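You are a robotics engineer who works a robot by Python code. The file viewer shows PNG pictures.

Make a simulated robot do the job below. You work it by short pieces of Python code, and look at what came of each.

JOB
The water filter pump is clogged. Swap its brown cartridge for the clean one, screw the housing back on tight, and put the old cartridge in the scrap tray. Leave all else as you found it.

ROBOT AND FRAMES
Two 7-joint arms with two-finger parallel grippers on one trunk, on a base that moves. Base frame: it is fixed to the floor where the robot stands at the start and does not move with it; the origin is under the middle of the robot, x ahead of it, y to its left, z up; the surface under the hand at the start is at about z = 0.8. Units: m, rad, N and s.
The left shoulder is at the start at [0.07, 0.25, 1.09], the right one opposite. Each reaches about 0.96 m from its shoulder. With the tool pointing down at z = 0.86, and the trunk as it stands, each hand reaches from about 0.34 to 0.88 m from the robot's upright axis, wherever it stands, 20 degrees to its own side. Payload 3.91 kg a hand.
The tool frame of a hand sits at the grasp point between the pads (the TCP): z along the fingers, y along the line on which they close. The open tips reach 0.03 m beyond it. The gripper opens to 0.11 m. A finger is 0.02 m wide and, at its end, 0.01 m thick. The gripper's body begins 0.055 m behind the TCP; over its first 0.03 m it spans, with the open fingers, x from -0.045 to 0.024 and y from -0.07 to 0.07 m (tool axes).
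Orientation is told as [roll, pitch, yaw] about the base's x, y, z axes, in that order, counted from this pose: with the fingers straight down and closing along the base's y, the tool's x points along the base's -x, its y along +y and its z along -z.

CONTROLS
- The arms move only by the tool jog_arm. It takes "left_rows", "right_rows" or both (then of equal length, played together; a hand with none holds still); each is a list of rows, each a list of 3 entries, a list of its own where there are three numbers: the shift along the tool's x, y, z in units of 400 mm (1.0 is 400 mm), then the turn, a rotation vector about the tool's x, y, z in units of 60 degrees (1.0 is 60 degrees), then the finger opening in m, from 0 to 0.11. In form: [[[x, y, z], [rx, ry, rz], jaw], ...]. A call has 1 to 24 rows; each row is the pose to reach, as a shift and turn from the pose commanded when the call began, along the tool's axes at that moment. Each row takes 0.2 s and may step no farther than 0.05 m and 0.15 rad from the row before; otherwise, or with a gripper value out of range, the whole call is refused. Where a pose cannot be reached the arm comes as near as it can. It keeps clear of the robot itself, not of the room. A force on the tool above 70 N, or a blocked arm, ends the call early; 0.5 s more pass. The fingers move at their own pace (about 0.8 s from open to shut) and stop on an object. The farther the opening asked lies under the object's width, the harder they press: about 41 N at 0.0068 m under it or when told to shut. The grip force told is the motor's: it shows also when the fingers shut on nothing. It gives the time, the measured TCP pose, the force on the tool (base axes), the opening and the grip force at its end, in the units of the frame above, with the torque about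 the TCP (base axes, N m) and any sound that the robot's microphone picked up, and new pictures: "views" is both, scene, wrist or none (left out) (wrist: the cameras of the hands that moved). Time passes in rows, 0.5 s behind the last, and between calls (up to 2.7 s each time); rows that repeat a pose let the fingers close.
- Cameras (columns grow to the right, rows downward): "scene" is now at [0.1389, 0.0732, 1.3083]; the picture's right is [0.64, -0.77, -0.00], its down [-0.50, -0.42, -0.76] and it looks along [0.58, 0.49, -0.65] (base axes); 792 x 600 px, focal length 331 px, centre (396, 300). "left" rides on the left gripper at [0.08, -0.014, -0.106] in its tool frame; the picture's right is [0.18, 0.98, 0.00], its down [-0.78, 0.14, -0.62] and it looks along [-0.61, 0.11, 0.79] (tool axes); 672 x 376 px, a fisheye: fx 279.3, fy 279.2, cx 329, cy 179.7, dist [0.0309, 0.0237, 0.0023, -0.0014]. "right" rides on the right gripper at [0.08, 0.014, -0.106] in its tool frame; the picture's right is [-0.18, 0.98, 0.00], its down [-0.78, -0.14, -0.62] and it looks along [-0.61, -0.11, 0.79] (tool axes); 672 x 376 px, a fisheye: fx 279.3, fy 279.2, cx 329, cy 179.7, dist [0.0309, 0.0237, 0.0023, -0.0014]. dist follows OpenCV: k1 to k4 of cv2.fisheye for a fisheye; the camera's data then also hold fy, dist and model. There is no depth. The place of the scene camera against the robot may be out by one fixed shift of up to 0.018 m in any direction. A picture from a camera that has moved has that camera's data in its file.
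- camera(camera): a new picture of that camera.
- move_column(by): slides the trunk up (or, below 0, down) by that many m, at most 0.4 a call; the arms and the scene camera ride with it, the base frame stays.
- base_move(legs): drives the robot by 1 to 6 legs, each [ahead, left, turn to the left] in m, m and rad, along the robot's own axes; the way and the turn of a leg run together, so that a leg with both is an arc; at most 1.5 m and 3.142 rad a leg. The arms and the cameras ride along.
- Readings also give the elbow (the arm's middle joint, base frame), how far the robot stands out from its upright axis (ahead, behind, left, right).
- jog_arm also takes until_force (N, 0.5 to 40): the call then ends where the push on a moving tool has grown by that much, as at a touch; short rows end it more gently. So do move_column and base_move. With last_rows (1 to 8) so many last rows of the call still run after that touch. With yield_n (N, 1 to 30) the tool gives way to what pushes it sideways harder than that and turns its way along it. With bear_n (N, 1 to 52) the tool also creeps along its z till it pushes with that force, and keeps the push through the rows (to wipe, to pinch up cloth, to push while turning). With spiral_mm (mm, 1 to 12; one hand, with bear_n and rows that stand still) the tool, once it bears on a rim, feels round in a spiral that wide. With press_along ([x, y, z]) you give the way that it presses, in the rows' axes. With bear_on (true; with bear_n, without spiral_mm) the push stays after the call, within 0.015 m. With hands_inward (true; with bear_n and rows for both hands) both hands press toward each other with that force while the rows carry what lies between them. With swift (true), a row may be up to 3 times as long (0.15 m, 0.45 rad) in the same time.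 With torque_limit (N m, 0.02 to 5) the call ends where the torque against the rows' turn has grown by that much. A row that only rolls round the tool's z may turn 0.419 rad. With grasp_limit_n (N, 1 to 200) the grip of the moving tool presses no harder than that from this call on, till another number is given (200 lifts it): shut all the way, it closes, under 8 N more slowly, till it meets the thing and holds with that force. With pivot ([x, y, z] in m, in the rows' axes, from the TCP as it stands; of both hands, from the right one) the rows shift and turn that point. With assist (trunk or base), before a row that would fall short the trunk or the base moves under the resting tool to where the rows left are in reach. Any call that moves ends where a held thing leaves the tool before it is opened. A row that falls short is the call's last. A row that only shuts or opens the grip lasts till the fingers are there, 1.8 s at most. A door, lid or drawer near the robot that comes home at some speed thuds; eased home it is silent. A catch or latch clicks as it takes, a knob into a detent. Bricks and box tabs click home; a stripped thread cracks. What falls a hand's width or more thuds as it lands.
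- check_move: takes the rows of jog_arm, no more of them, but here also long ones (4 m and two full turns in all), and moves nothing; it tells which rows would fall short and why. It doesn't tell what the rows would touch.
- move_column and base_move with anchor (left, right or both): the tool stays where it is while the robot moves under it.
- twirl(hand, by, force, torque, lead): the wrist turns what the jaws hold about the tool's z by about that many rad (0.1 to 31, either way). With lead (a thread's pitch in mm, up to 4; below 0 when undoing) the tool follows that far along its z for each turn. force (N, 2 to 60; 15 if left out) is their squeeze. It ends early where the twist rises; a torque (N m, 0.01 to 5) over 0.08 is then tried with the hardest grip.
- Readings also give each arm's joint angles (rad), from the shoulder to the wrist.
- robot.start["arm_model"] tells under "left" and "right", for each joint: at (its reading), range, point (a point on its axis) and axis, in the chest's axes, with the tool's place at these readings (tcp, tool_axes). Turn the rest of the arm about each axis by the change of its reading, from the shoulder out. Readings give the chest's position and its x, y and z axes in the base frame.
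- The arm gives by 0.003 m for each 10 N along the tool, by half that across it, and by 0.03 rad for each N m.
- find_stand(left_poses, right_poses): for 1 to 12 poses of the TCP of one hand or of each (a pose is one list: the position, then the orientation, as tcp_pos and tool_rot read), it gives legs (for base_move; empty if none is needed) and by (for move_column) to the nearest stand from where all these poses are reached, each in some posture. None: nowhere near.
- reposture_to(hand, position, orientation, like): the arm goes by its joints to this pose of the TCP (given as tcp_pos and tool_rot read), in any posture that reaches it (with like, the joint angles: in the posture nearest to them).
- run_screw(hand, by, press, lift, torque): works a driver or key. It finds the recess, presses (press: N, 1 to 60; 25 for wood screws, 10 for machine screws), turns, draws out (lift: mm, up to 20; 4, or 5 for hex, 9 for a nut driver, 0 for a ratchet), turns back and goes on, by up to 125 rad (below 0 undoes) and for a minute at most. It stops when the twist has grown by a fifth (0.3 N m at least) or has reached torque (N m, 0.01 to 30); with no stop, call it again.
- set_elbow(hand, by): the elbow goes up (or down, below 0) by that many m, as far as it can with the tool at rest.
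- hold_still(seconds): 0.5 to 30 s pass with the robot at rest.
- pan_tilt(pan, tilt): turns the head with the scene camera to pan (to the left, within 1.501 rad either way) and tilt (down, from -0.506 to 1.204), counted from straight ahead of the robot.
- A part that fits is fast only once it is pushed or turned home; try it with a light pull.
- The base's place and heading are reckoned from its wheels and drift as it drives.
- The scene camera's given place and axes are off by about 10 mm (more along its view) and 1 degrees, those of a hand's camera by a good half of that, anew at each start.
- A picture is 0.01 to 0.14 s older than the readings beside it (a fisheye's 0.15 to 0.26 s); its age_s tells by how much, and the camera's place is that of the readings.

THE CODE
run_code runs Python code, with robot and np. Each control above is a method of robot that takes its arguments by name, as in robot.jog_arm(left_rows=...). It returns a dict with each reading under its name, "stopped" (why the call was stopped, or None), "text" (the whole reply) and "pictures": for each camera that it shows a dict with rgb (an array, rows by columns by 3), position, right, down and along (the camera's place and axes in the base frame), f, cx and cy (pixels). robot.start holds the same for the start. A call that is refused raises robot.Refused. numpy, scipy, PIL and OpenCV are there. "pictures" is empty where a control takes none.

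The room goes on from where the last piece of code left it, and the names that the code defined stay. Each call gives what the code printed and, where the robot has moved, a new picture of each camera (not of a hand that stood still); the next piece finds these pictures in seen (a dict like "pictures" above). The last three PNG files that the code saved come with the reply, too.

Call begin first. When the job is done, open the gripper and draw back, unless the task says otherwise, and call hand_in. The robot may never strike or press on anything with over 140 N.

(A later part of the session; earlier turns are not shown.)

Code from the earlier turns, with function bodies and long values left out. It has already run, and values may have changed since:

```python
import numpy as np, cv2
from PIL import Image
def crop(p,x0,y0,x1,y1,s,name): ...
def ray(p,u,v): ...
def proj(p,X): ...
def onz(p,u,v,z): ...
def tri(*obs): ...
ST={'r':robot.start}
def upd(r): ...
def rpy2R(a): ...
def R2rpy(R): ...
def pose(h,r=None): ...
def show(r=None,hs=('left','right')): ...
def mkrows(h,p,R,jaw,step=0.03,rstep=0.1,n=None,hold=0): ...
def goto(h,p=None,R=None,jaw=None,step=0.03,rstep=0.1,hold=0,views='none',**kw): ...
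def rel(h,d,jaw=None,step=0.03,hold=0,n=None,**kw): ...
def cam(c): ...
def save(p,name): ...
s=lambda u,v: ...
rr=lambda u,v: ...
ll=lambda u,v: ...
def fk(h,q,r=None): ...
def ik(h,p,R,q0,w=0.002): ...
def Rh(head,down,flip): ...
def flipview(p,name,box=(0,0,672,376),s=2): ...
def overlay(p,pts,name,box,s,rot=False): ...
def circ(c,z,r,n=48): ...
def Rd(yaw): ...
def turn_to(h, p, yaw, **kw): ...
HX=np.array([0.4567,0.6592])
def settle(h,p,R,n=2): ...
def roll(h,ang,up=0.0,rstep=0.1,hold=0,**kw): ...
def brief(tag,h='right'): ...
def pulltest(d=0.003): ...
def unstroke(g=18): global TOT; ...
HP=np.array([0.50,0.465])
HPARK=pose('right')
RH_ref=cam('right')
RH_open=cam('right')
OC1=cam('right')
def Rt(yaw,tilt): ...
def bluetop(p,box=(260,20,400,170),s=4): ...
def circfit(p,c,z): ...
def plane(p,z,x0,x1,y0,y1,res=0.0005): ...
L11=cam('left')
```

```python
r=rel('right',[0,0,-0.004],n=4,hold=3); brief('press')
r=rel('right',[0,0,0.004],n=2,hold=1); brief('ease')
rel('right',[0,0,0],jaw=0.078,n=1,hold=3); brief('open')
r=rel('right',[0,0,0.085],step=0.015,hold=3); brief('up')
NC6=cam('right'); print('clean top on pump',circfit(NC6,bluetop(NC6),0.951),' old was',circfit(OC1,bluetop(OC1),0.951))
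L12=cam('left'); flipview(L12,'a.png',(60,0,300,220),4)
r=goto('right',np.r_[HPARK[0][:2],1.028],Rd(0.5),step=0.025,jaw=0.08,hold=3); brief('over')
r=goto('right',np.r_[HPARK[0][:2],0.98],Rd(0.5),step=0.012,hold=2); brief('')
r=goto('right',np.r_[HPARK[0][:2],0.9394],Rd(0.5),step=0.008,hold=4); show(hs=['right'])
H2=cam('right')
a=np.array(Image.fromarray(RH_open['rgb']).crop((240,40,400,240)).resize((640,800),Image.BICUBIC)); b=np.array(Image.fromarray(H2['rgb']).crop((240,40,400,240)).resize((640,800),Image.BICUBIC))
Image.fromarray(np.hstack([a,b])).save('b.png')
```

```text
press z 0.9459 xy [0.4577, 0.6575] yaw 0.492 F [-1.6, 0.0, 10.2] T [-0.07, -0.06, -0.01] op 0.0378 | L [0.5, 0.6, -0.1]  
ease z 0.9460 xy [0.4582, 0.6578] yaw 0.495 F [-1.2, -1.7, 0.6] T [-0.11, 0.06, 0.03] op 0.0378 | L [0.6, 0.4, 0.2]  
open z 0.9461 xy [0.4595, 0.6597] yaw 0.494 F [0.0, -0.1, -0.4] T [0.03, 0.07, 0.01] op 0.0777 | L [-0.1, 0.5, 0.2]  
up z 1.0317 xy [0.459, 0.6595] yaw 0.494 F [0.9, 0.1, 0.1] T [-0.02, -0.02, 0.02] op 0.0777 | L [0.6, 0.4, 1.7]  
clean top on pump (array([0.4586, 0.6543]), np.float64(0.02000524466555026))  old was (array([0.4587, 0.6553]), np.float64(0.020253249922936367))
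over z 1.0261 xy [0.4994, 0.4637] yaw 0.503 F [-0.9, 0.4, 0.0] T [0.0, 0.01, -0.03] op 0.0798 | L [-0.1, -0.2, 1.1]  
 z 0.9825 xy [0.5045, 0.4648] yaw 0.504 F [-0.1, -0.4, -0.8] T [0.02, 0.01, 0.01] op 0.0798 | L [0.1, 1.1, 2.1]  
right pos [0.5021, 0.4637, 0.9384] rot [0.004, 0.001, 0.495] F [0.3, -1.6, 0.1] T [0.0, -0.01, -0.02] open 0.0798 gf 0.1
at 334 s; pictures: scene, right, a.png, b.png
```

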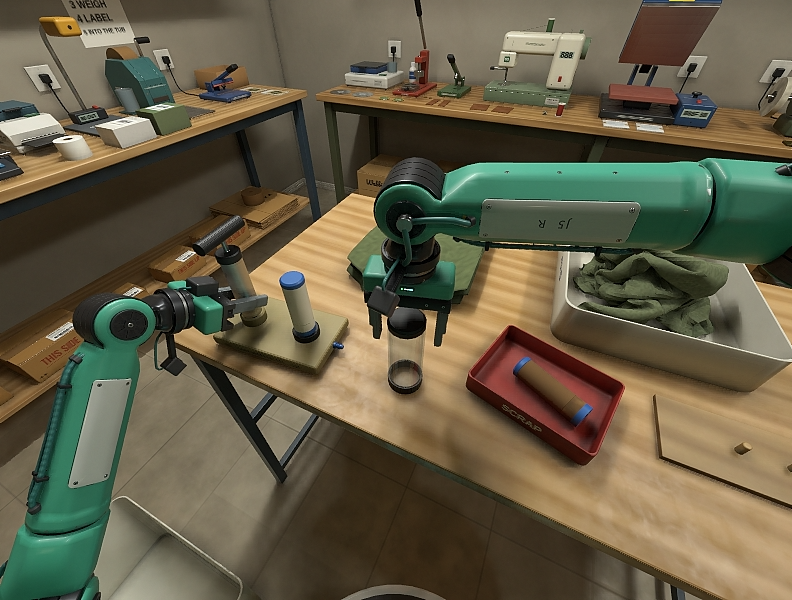

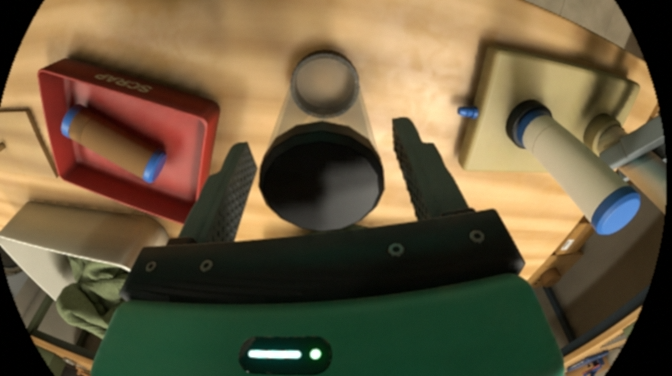

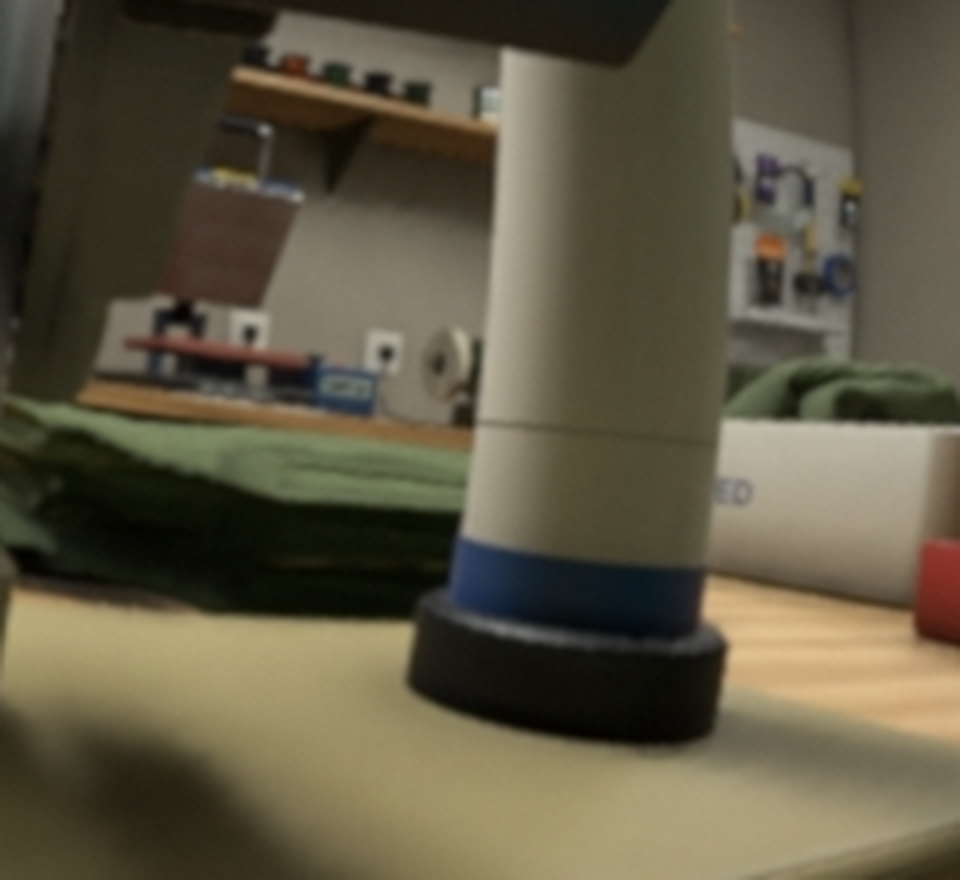

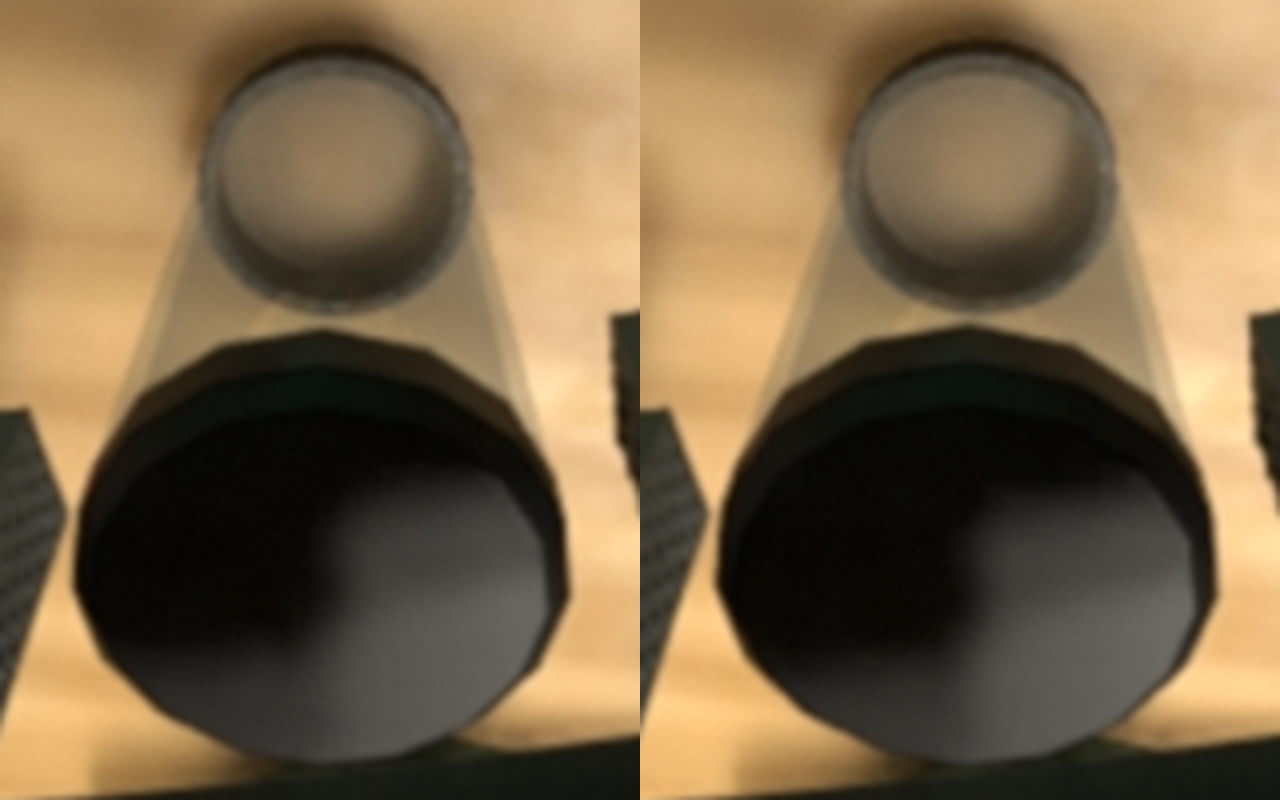

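```python
rel('right',[-0.0003,0.001,0.0005],n=1,hold=2)
r=rel('right',[0,0,0],jaw=0.0,n=1,hold=10); brief('grip'); show(hs=['right']); HG=pose('right')
r=rel('right',[0,0,0.03],step=0.006,hold=1)
r=goto('right',np.r_[HP,1.125],Rd(0.5),step=0.02); brief('up')
r=goto('right',np.r_[HX,1.125],Rd(1.3),step=0.02,hold=4); show(); print(r['right_joint angles'])
H3=cam('right'); S11=cam('scene'); crop(S11,220,130,360,360,4,'a.png')
a=np.array(Image.fromarray(RH_ref['rgb']).crop((240,40,400,240)).resize((640,800),Image.BICUBIC)); b=np.array(Image.fromarray(H3['rgb']).crop((240,40,400,240)).resize((640,800),Image.BICUBIC))
Image.fromarray(np.hstack([a,b])).save('b.png')
```

```text
grip z 0.9409 xy [0.5034, 0.4658] yaw 0.495 F [0.5, 0.2, -0.3] T [0.0, 0.05, 0.02] op 0.0559 | L [0.1, 0.7, 1.7]  
right pos [0.5034, 0.4658, 0.9409] rot [0.004, 0.006, 0.495] F [0.5, 0.2, -0.3] T [0.0, 0.05, 0.02] open 0.0559 gf 24.6
up z 1.1265 xy [0.4977, 0.4634] yaw 0.496 F [-0.1, 0.3, -1.5] T [0.03, 0.0, 0.04] op 0.0559 | L [-0.4, 0.3, 1.8]  
left pos [0.417, 0.7675, 0.8828] rot [-0.004, -1.104, 0.056] F [0.3, 0.2, 1.1] T [0.04, -0.03, 0.21] open 0.0356 gf 40.0
right pos [0.4576, 0.6596, 1.1255] rot [0.002, -0.001, 1.302] F [0.2, 0.6, -1.4] T [-0.05, -0.02, -0.01] open 0.0559 gf 24.2
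[1.943, -0.37, -1.429, 0.801, -1.319, 1.805, -2.716]
at 344 s; pictures: scene, right, a.png, b.png
```

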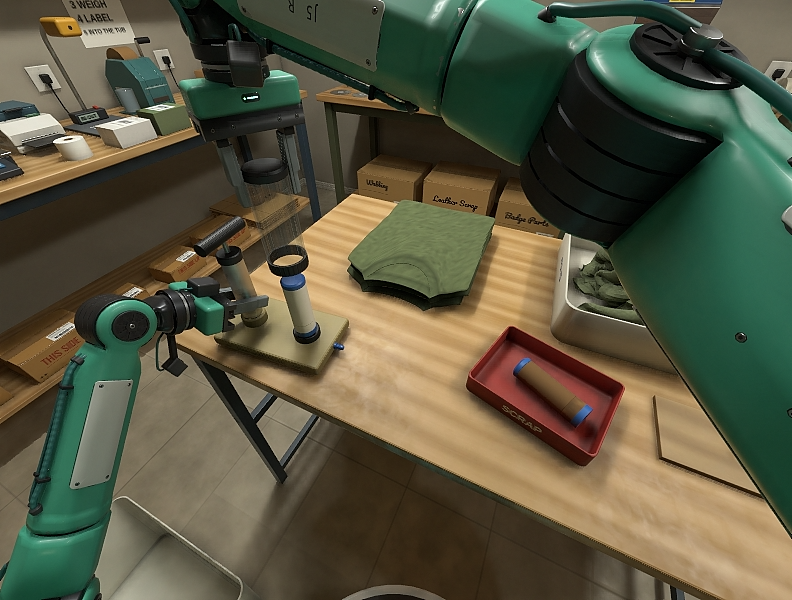

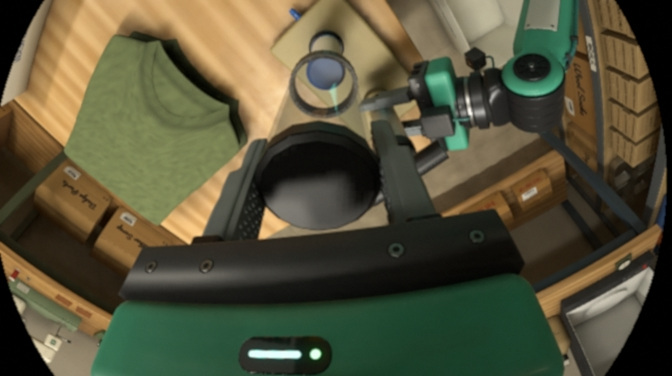

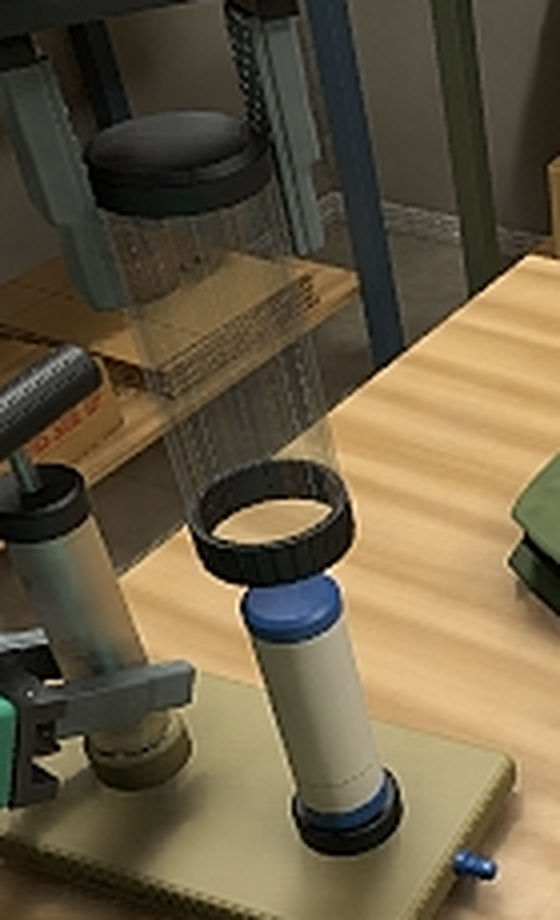

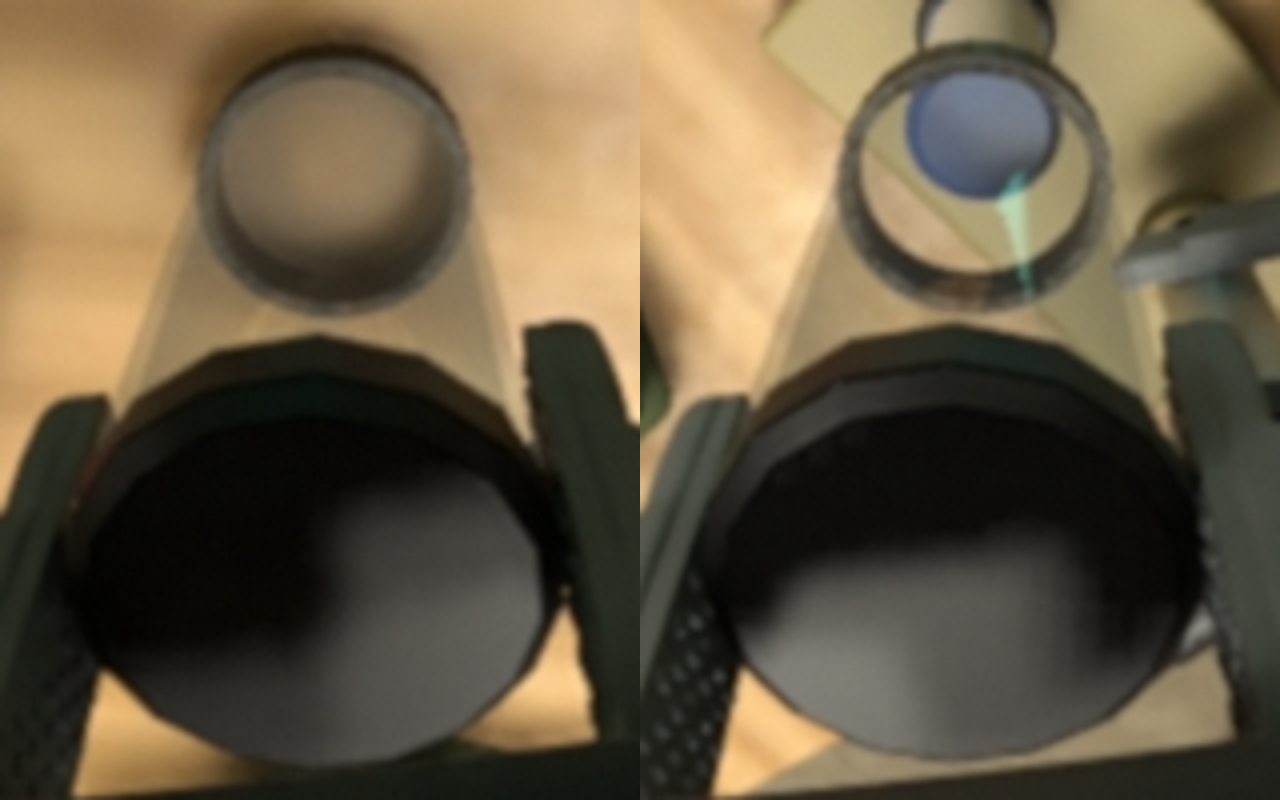

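```python
r=goto('right',np.r_[HX+np.array([0.0002,0.0006]),1.075],Rd(1.3),step=0.004,until_force=3,hold=1); brief('')
if not r['stopped']:
    r=rel('right',[0,0,-0.088],step=0.005,until_force=3,hold=4); show()
L13=cam('left'); flipview(L13,'a.png',(60,0,300,220),4)
H4=cam('right'); crop(H4,270,30,380,140,7,'b.png')
```

```text
z 1.0741 xy [0.4569, 0.6609] yaw 1.302 F [0.2, -0.2, -0.9] T [-0.01, -0.01, -0.01] op 0.0559 | L [2.0, -1.3, 0.7]  
left pos [0.417, 0.7675, 0.8828] rot [-0.004, -1.104, 0.056] F [0.3, -0.2, 1.8] T [0.08, 0.04, 0.38] open 0.0356 gf 39.2
right pos [0.4567, 0.6594, 0.9854] rot [0.002, -0.001, 1.302] F [0.2, 0.7, -1.4] T [0.02, 0.0, 0.04] open 0.0559 gf 24.9
at 352 s; pictures: scene, right, a.png, b.png
```

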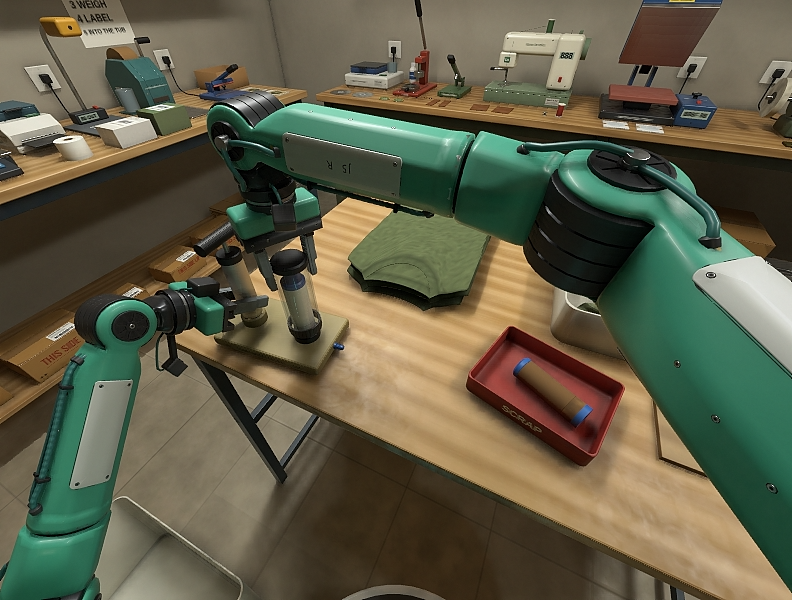

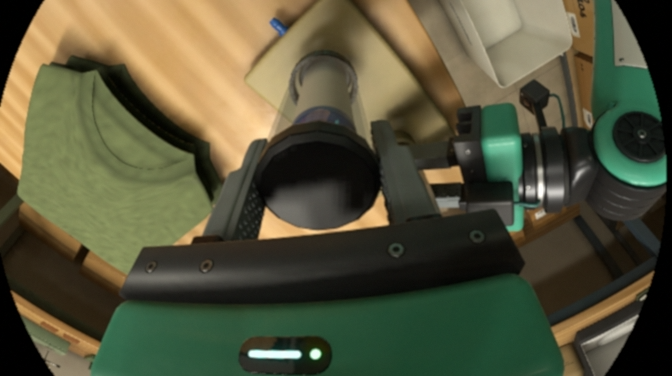

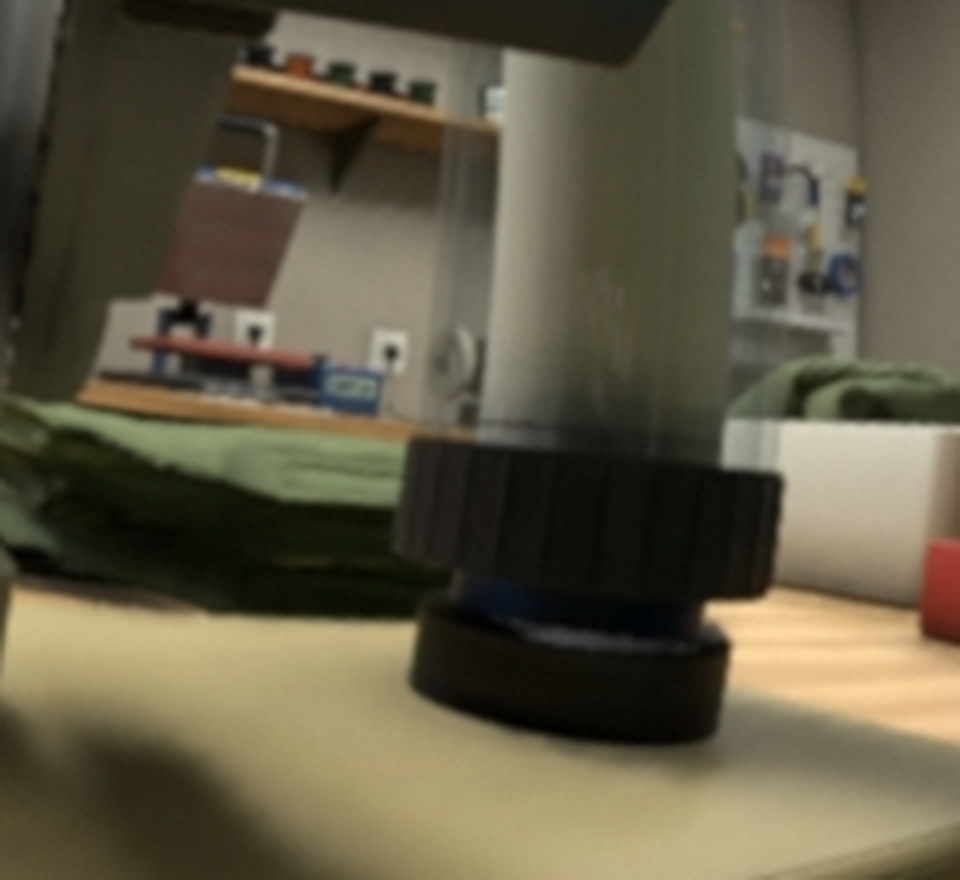

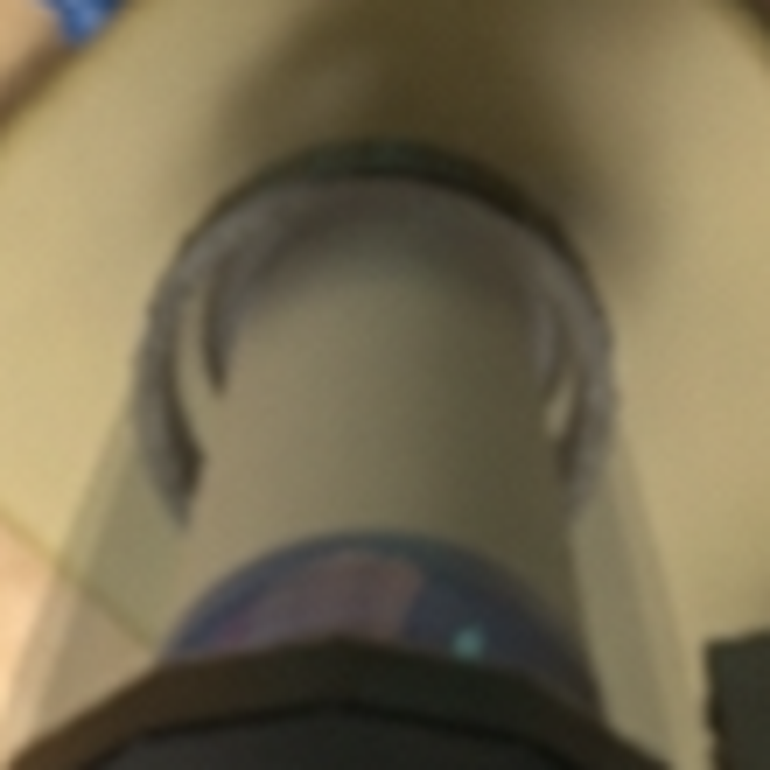

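```python
rel('right',[-0.0005,0.0004,0],n=1,hold=2); brief('')
r=rel('right',[0,0,-0.018],step=0.001,until_force=4); brief('touch'); show()
L14=cam('left'); flipview(L14,'a.png',(60,0,300,220),4)
```

```text
z 0.9858 xy [0.4567, 0.6605] yaw 1.302 F [1.0, 0.2, -1.7] T [0.02, 0.02, 0.0] op 0.0559 | L [-0.6, -0.6, 0.8]  
STOPPED: stopped in row 13 (right hand): the force on the tool changed by as much as was asked; the commanded pose now lies on the row's line, as far along as the tool got
touch z 0.9752 xy [0.4558, 0.6598] yaw 1.302 F [-2.3, -0.8, -0.5] T [-0.04, -0.07, 0.03] op 0.0559 | L [0.9, -0.3, 1.2] stopped in row 13 (right hand): the force on the tool changed by as much as was asked; the commanded pose now lies on the row's line, as far along as the tool got 
left pos [0.417, 0.7675, 0.8828] rot [-0.004, -1.104, 0.056] F [0.9, -0.3, 1.2] T [0.04, -0.02, 0.01] open 0.0356 gf 39.5
right pos [0.4558, 0.6598, 0.9752] rot [0.0, -0.001, 1.302] F [-2.3, -0.8, -0.5] T [-0.04, -0.07, 0.03] open 0.0559 gf 24.9
STOPPED stopped in row 13 (right hand): the force on the tool changed by as much as was asked; the commanded pose now lies on the row's line, as far along as the tool got
at 356 s; pictures: scene, right, a.png
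```

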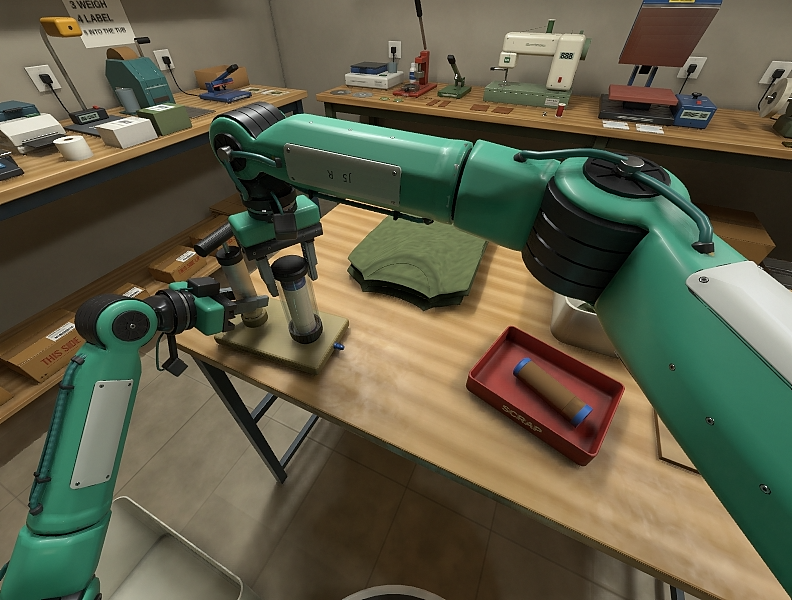

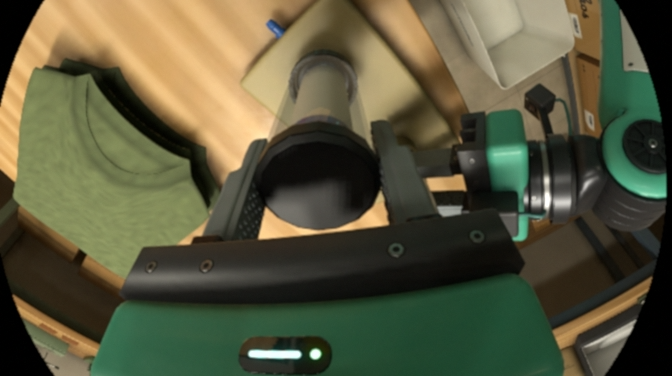

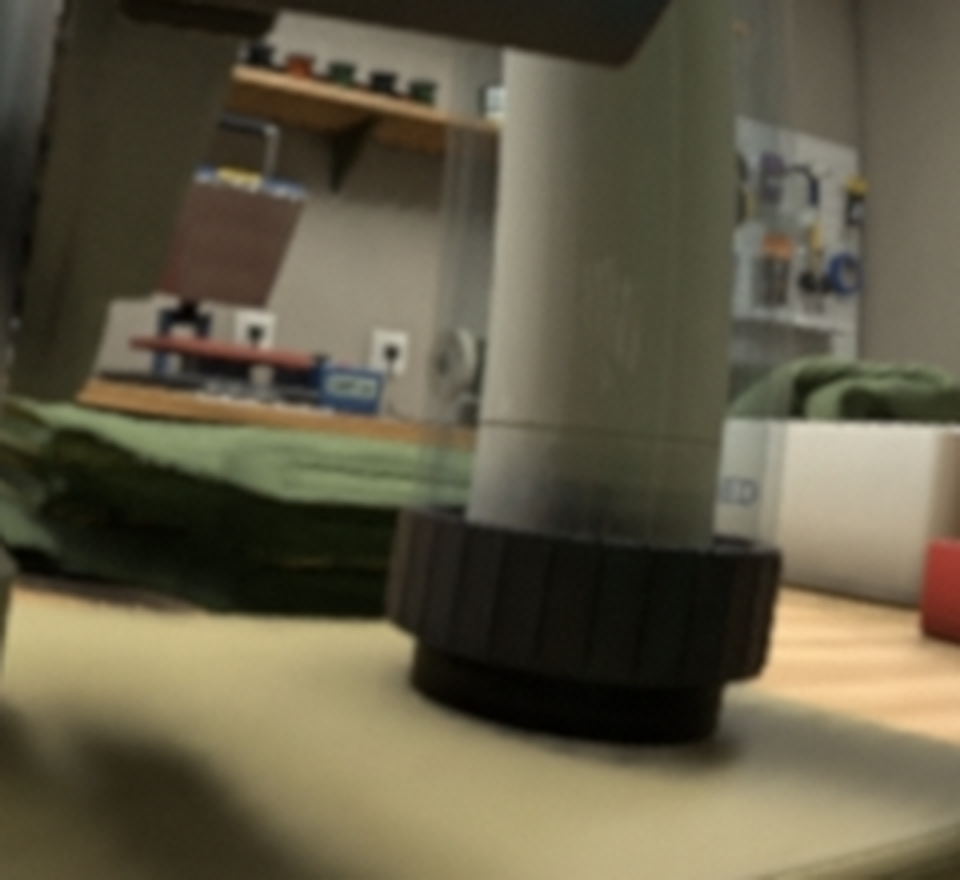

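```python
rel('right',[0,0,-0.0015],n=2,hold=2); brief('press')
IN=0.0
y0=ST['r']['right_tool_rot'][2]
r=roll('right',-1.5,up=-0.00075,rstep=0.12,torque_limit=0.5,hold=3); IN+=y0-r['right_tool_rot'][2]; brief('in %.2f'%IN)
rel('right',[0,0,0.004],n=2,hold=3); brief('pull')
rel('right',[0,0,-0.003],n=2,hold=2); brief('back')
L15=cam('left'); flipview(L15,'a.png',(60,0,300,220),4)
```

```text
press z 0.9752 xy [0.4558, 0.6598] yaw 1.302 F [-2.9, -2.1, 1.9] T [-0.04, 0.01, 0.01] op 0.0559 | L [0.0, 0.8, -0.1]  
in 1.51 z 0.9749 xy [0.4564, 0.659] yaw -0.203 F [-1.4, -7.2, 1.5] T [0.05, -0.01, 0.06] op 0.0559 | L [0.3, 3.1, 0.4]  
pull z 0.9749 xy [0.4564, 0.6591] yaw -0.203 F [-2.1, -7.7, -6.8] T [0.26, -0.13, 0.04] op 0.0559 | L [0.2, 0.8, 0.0]  
back z 0.9749 xy [0.4564, 0.659] yaw -0.203 F [1.1, -6.6, 0.9] T [0.09, -0.01, 0.03] op 0.0559 | L [-0.3, 2.1, -0.3]
at 362 s; pictures: scene, right, a.png
```

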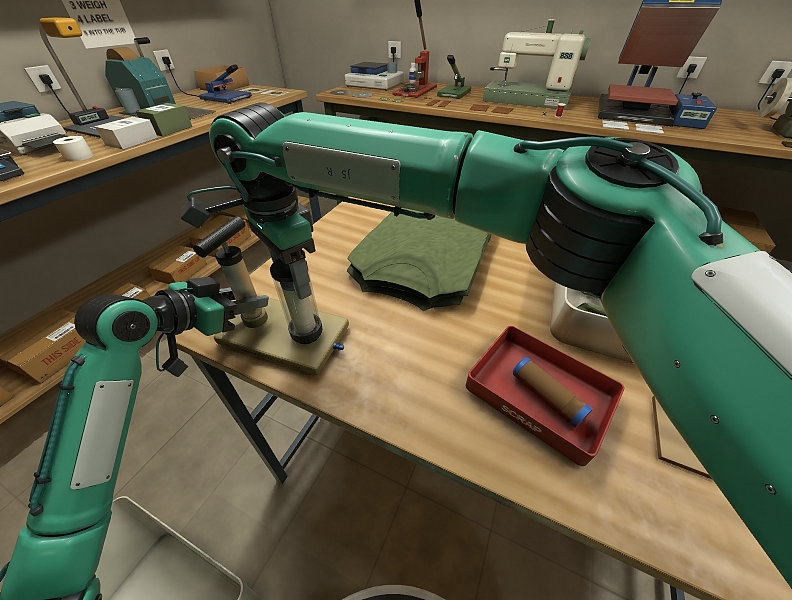

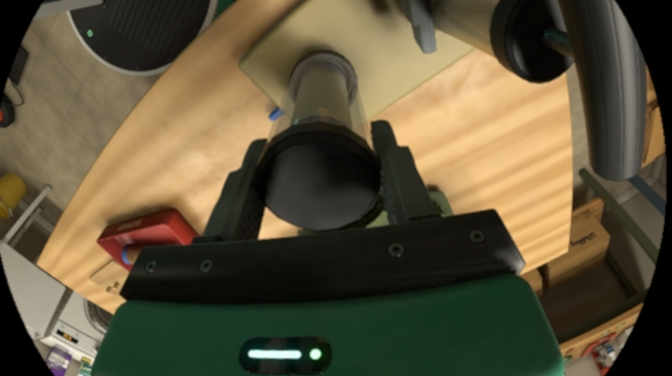

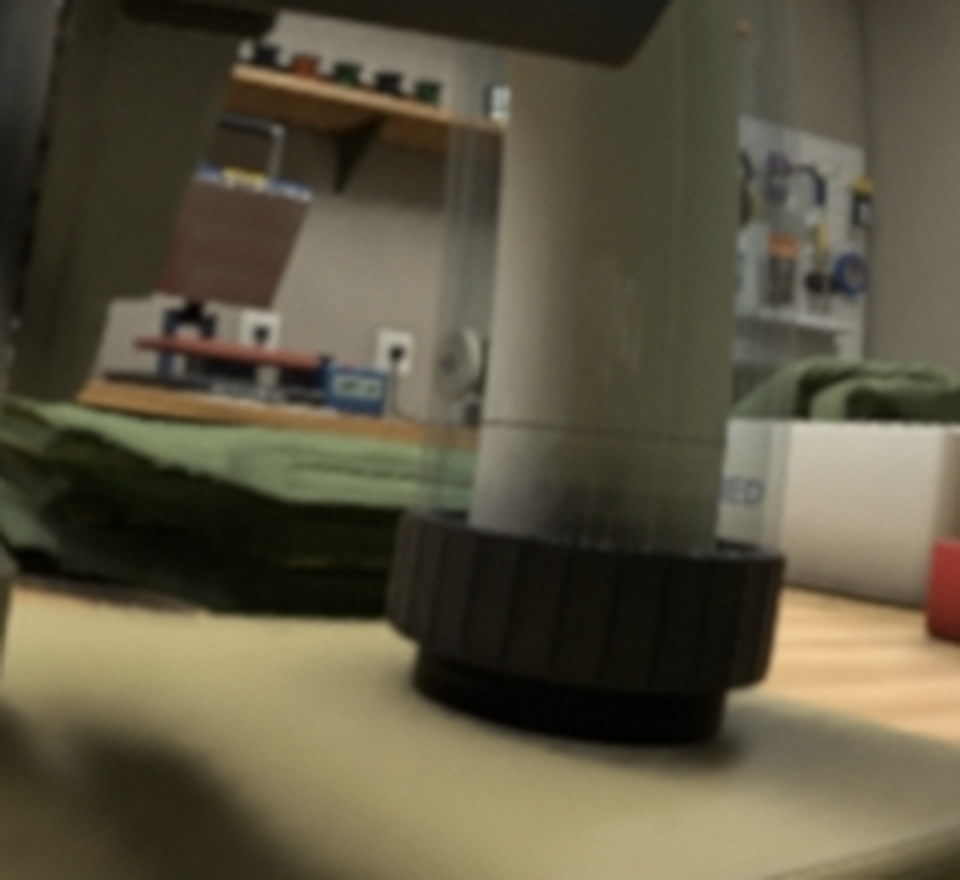

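```python
rel('right',[0.0002,-0.001,0],n=1,hold=1)
def instroke(g=18,lim=0.35):
    global IN
    rel('right',[0,0,0],jaw=0.07,n=1,hold=1)
    y=ST['r']['right_tool_rot'][2]
    roll('right',1.35-y,rstep=0.2,hold=3)
    rel('right',[0,0,0],jaw=0.0,n=1,hold=7,grasp_limit_n=g)
    y0=ST['r']['right_tool_rot'][2]
    r=roll('right',-1.57,up=-0.00075,rstep=0.13,torque_limit=lim,hold=2); IN+=y0-r['right_tool_rot'][2]; brief('in %.2f'%IN)
    return r['stopped']
for i in range(5):
    if instroke(): break
L15=cam('left'); flipview(L15,'a.png',(60,0,300,220),4); show()
```

```text
in 3.08 z 0.9739 xy [0.4567, 0.6582] yaw -0.22 F [-0.6, -1.2, -0.1] T [0.03, -0.03, -0.02] op 0.0564 | L [0.7, 0.7, 0.7]  
in 4.65 z 0.9715 xy [0.4562, 0.6592] yaw -0.215 F [-2.5, -2.0, 1.0] T [-0.07, 0.19, 0.07] op 0.0563 | L [-1.3, 0.0, 0.9]  
in 6.22 z 0.9720 xy [0.4577, 0.6585] yaw -0.221 F [1.2, -2.8, 0.7] T [-0.08, 0.17, 0.03] op 0.0563 | L [-1.1, 0.1, 0.8]  
in 7.80 z 0.9703 xy [0.4569, 0.6579] yaw -0.221 F [-1.5, -0.9, 2.3] T [0.0, 0.02, 0.03] op 0.0563 | L [1.0, 1.0, 1.3]  
in 9.37 z 0.9692 xy [0.4586, 0.6585] yaw -0.22 F [-0.2, -3.8, 0.4] T [0.06, 0.01, 0.06] op 0.0562 | L [-0.4, 0.9, 1.1]  
left pos [0.4165, 0.7682, 0.8841] rot [-0.006, -1.1, 0.064] F [-0.4, 0.9, 1.1] T [0.04, 0.05, 0.32] open 0.0356 gf 39.9
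right pos [0.4586, 0.6585, 0.9692] rot [-0.002, -0.002, -0.22] F [-0.2, -3.8, 0.4] T [0.06, 0.01, 0.06] open 0.0562 gf 15.7
at 407 s; pictures: scene, right, a.png
```

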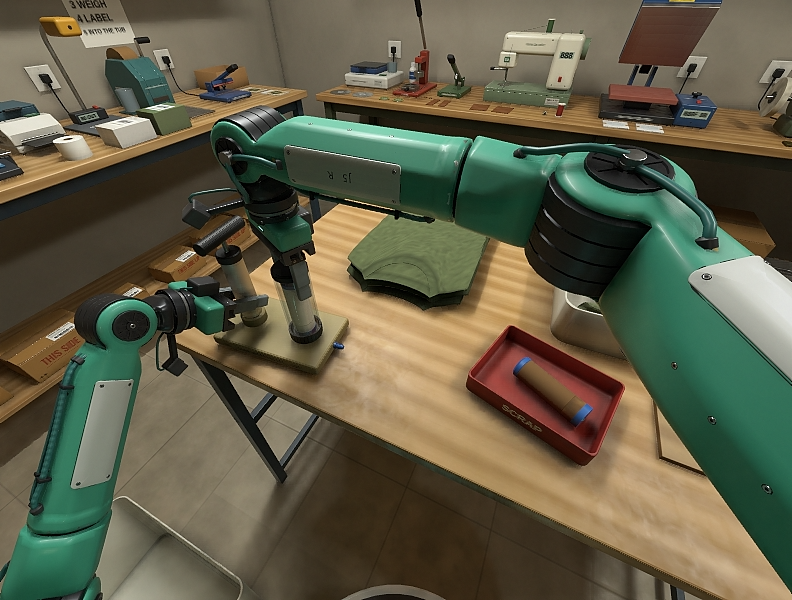

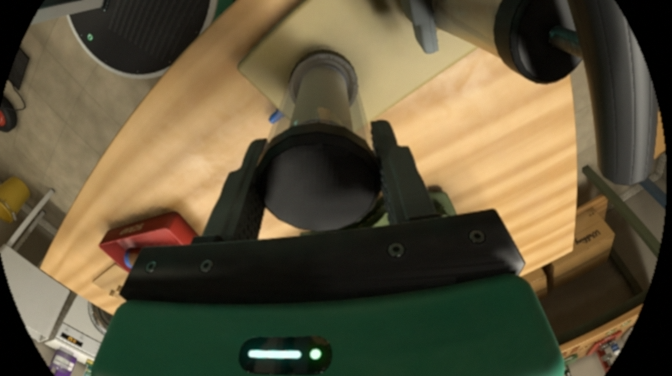

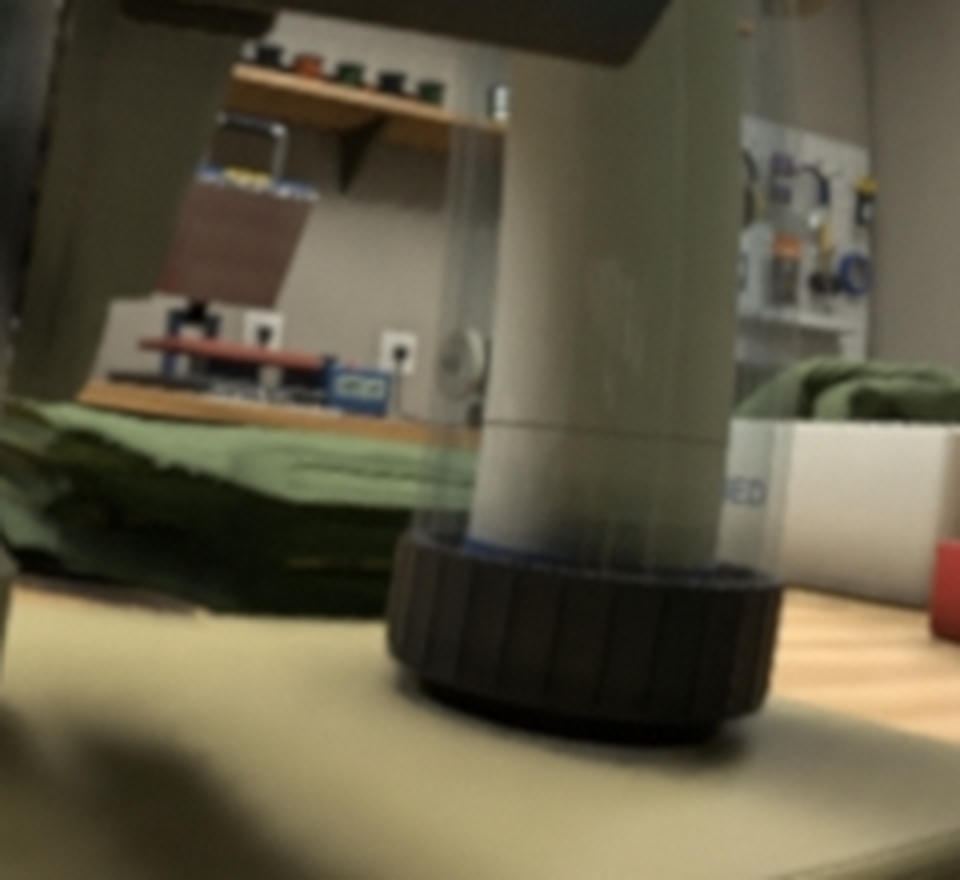

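```python
rel('right',[0.0,-0.0004,0],n=1,hold=1)
for i in range(5):
    if instroke(): break
L15=cam('left'); flipview(L15,'a.png',(60,0,300,220),4); show()
```

```text
in 10.94 z 0.9687 xy [0.457, 0.6585] yaw -0.213 F [-3.9, 0.2, 0.0] T [-0.09, 0.18, 0.02] op 0.0562 | L [0.9, 0.7, 1.0]  
in 12.52 z 0.9687 xy [0.4561, 0.6591] yaw -0.218 F [-2.7, -3.0, -0.4] T [-0.14, 0.16, 0.04] op 0.0561 | L [1.4, 0.0, -0.4]  
in 14.09 z 0.9684 xy [0.4559, 0.6585] yaw -0.222 F [-0.5, -2.1, 0.6] T [0.02, -0.06, -0.02] op 0.056 | L [0.8, 0.3, 0.6]  
in 15.66 z 0.9657 xy [0.4566, 0.6594] yaw -0.216 F [-2.9, 2.1, 0.4] T [-0.13, 0.19, 0.04] op 0.0565 | L [1.2, -1.1, 1.1]  
in 17.23 z 0.9648 xy [0.4561, 0.6579] yaw -0.222 F [-2.0, -2.7, 0.5] T [-0.11, 0.2, 0.03] op 0.0561 | L [0.8, 0.4, 0.8]  
left pos [0.4165, 0.7682, 0.8841] rot [-0.005, -1.103, 0.064] F [0.8, 0.4, 0.8] T [-0.04, 0.0, 0.11] open 0.0356 gf 39.4
right pos [0.4561, 0.6579, 0.9648] rot [0.0, 0.0, -0.222] F [-2.0, -2.7, 0.5] T [-0.11, 0.2, 0.03] open 0.0561 gf 16.1
at 452 s; pictures: scene, right, a.png
```

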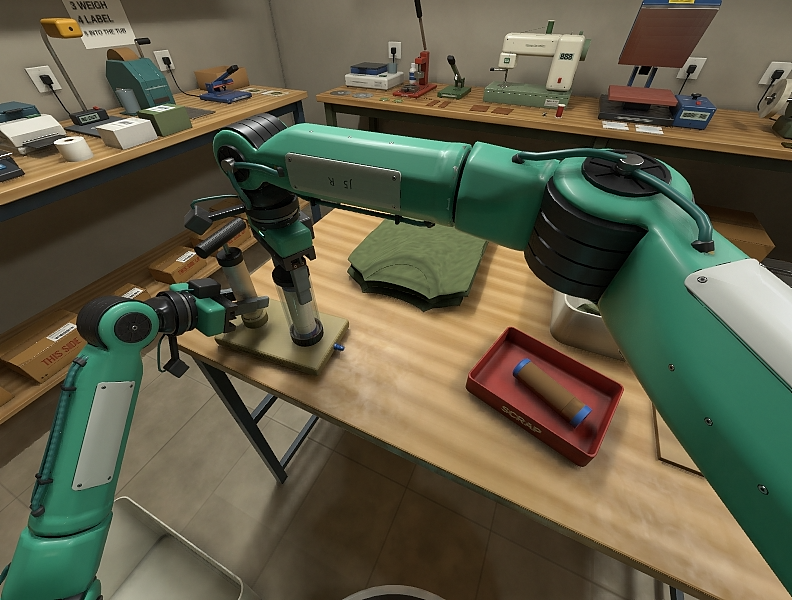

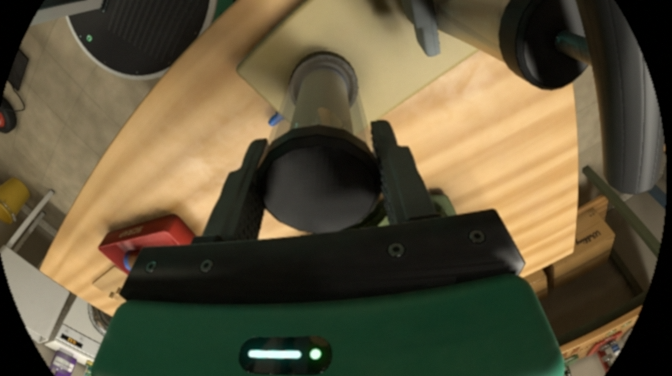

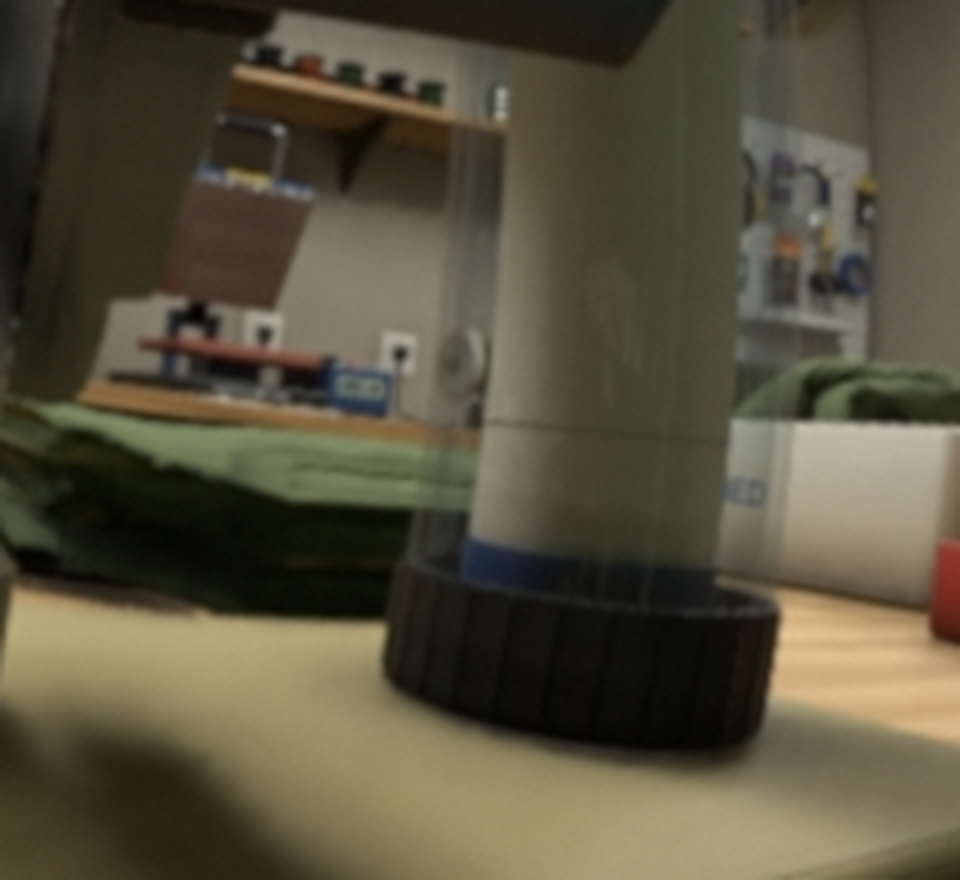

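```python
rel('right',[0,0,0],jaw=0.07,n=1,hold=1)
y=ST['r']['right_tool_rot'][2]
roll('right',1.38-y,rstep=0.2,hold=3)
rel('right',[0,0,0],jaw=0.0,n=1,hold=7,grasp_limit_n=200); brief('grip')
for i in range(12):
    y0=ST['r']['right_tool_rot'][2]
    r=roll('right',-0.14,up=-0.00007,rstep=0.035,torque_limit=0.4,hold=3); IN+=y0-r['right_tool_rot'][2]; brief('in %.2f'%IN)
    if r['stopped'] or r['right_torque'][2]>0.3: break
L16=cam('left'); flipview(L16,'a.png',(60,0,300,220),4)
```

```text
grip z 0.9658 xy [0.4568, 0.6586] yaw 1.382 F [-3.6, 2.0, 0.3] T [-0.12, 0.17, -0.01] op 0.0559 | L [1.0, -0.1, 1.1]  
in 17.37 z 0.9657 xy [0.4568, 0.6586] yaw 1.241 F [-2.2, 1.5, 2.9] T [-0.02, -0.01, 0.07] op 0.0559 | L [1.3, 0.0, 1.2]  
in 17.51 z 0.9656 xy [0.4569, 0.6586] yaw 1.1 F [-0.9, -0.6, 0.5] T [0.0, -0.04, 0.02] op 0.0559 | L [-0.1, -0.9, -0.5]  
in 17.65 z 0.9656 xy [0.4569, 0.6585] yaw 0.964 F [-1.9, 2.0, 0.5] T [0.01, -0.02, 0.03] op 0.0559 | L [0.5, 0.3, 2.0]  
in 17.79 z 0.9655 xy [0.4569, 0.6585] yaw 0.823 F [-1.2, 3.6, 2.6] T [-0.18, 0.19, 0.02] op 0.0559 | L [0.9, -0.4, -0.2]  
in 17.93 z 0.9654 xy [0.4569, 0.6584] yaw 0.685 F [-0.9, 4.3, 2.3] T [-0.17, 0.18, 0.05] op 0.0559 | L [0.8, -0.1, 1.1]  
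in 18.08 z 0.9654 xy [0.4569, 0.6584] yaw 0.537 F [0.0, 3.9, 0.6] T [-0.18, 0.17, 0.05] op 0.0559 | L [0.8, -0.8, 1.0]  
in 18.21 z 0.9653 xy [0.457, 0.6584] yaw 0.402 F [-3.6, 1.1, 0.6] T [-0.1, 0.16, 0.06] op 0.0559 | L [0.5, -0.9, 0.2]  
in 18.35 z 0.9646 xy [0.457, 0.6594] yaw 0.262 F [-1.9, 1.1, 0.5] T [-0.12, 0.22, 0.03] op 0.0559 | L [0.8, 0.2, 0.6]  
in 18.49 z 0.9646 xy [0.457, 0.6594] yaw 0.121 F [-2.2, -2.3, 0.1] T [-0.07, 0.21, 0.13] op 0.0559 | L [0.8, 0.6, 0.0]  
in 18.62 z 0.9645 xy [0.457, 0.6593] yaw -0.008 F [-2.7, 1.5, -0.2] T [-0.1, 0.23, 0.22] op 0.0559 | L [0.5, 0.1, 0.3]  
in 18.77 z 0.9644 xy [0.457, 0.6593] yaw -0.155 F [-2.9, -1.4, -0.6] T [-0.12, 0.2, 0.31] op 0.0559 | L [0.4, -0.5, 1.0]
at 473 s; pictures: scene, right, a.png
```

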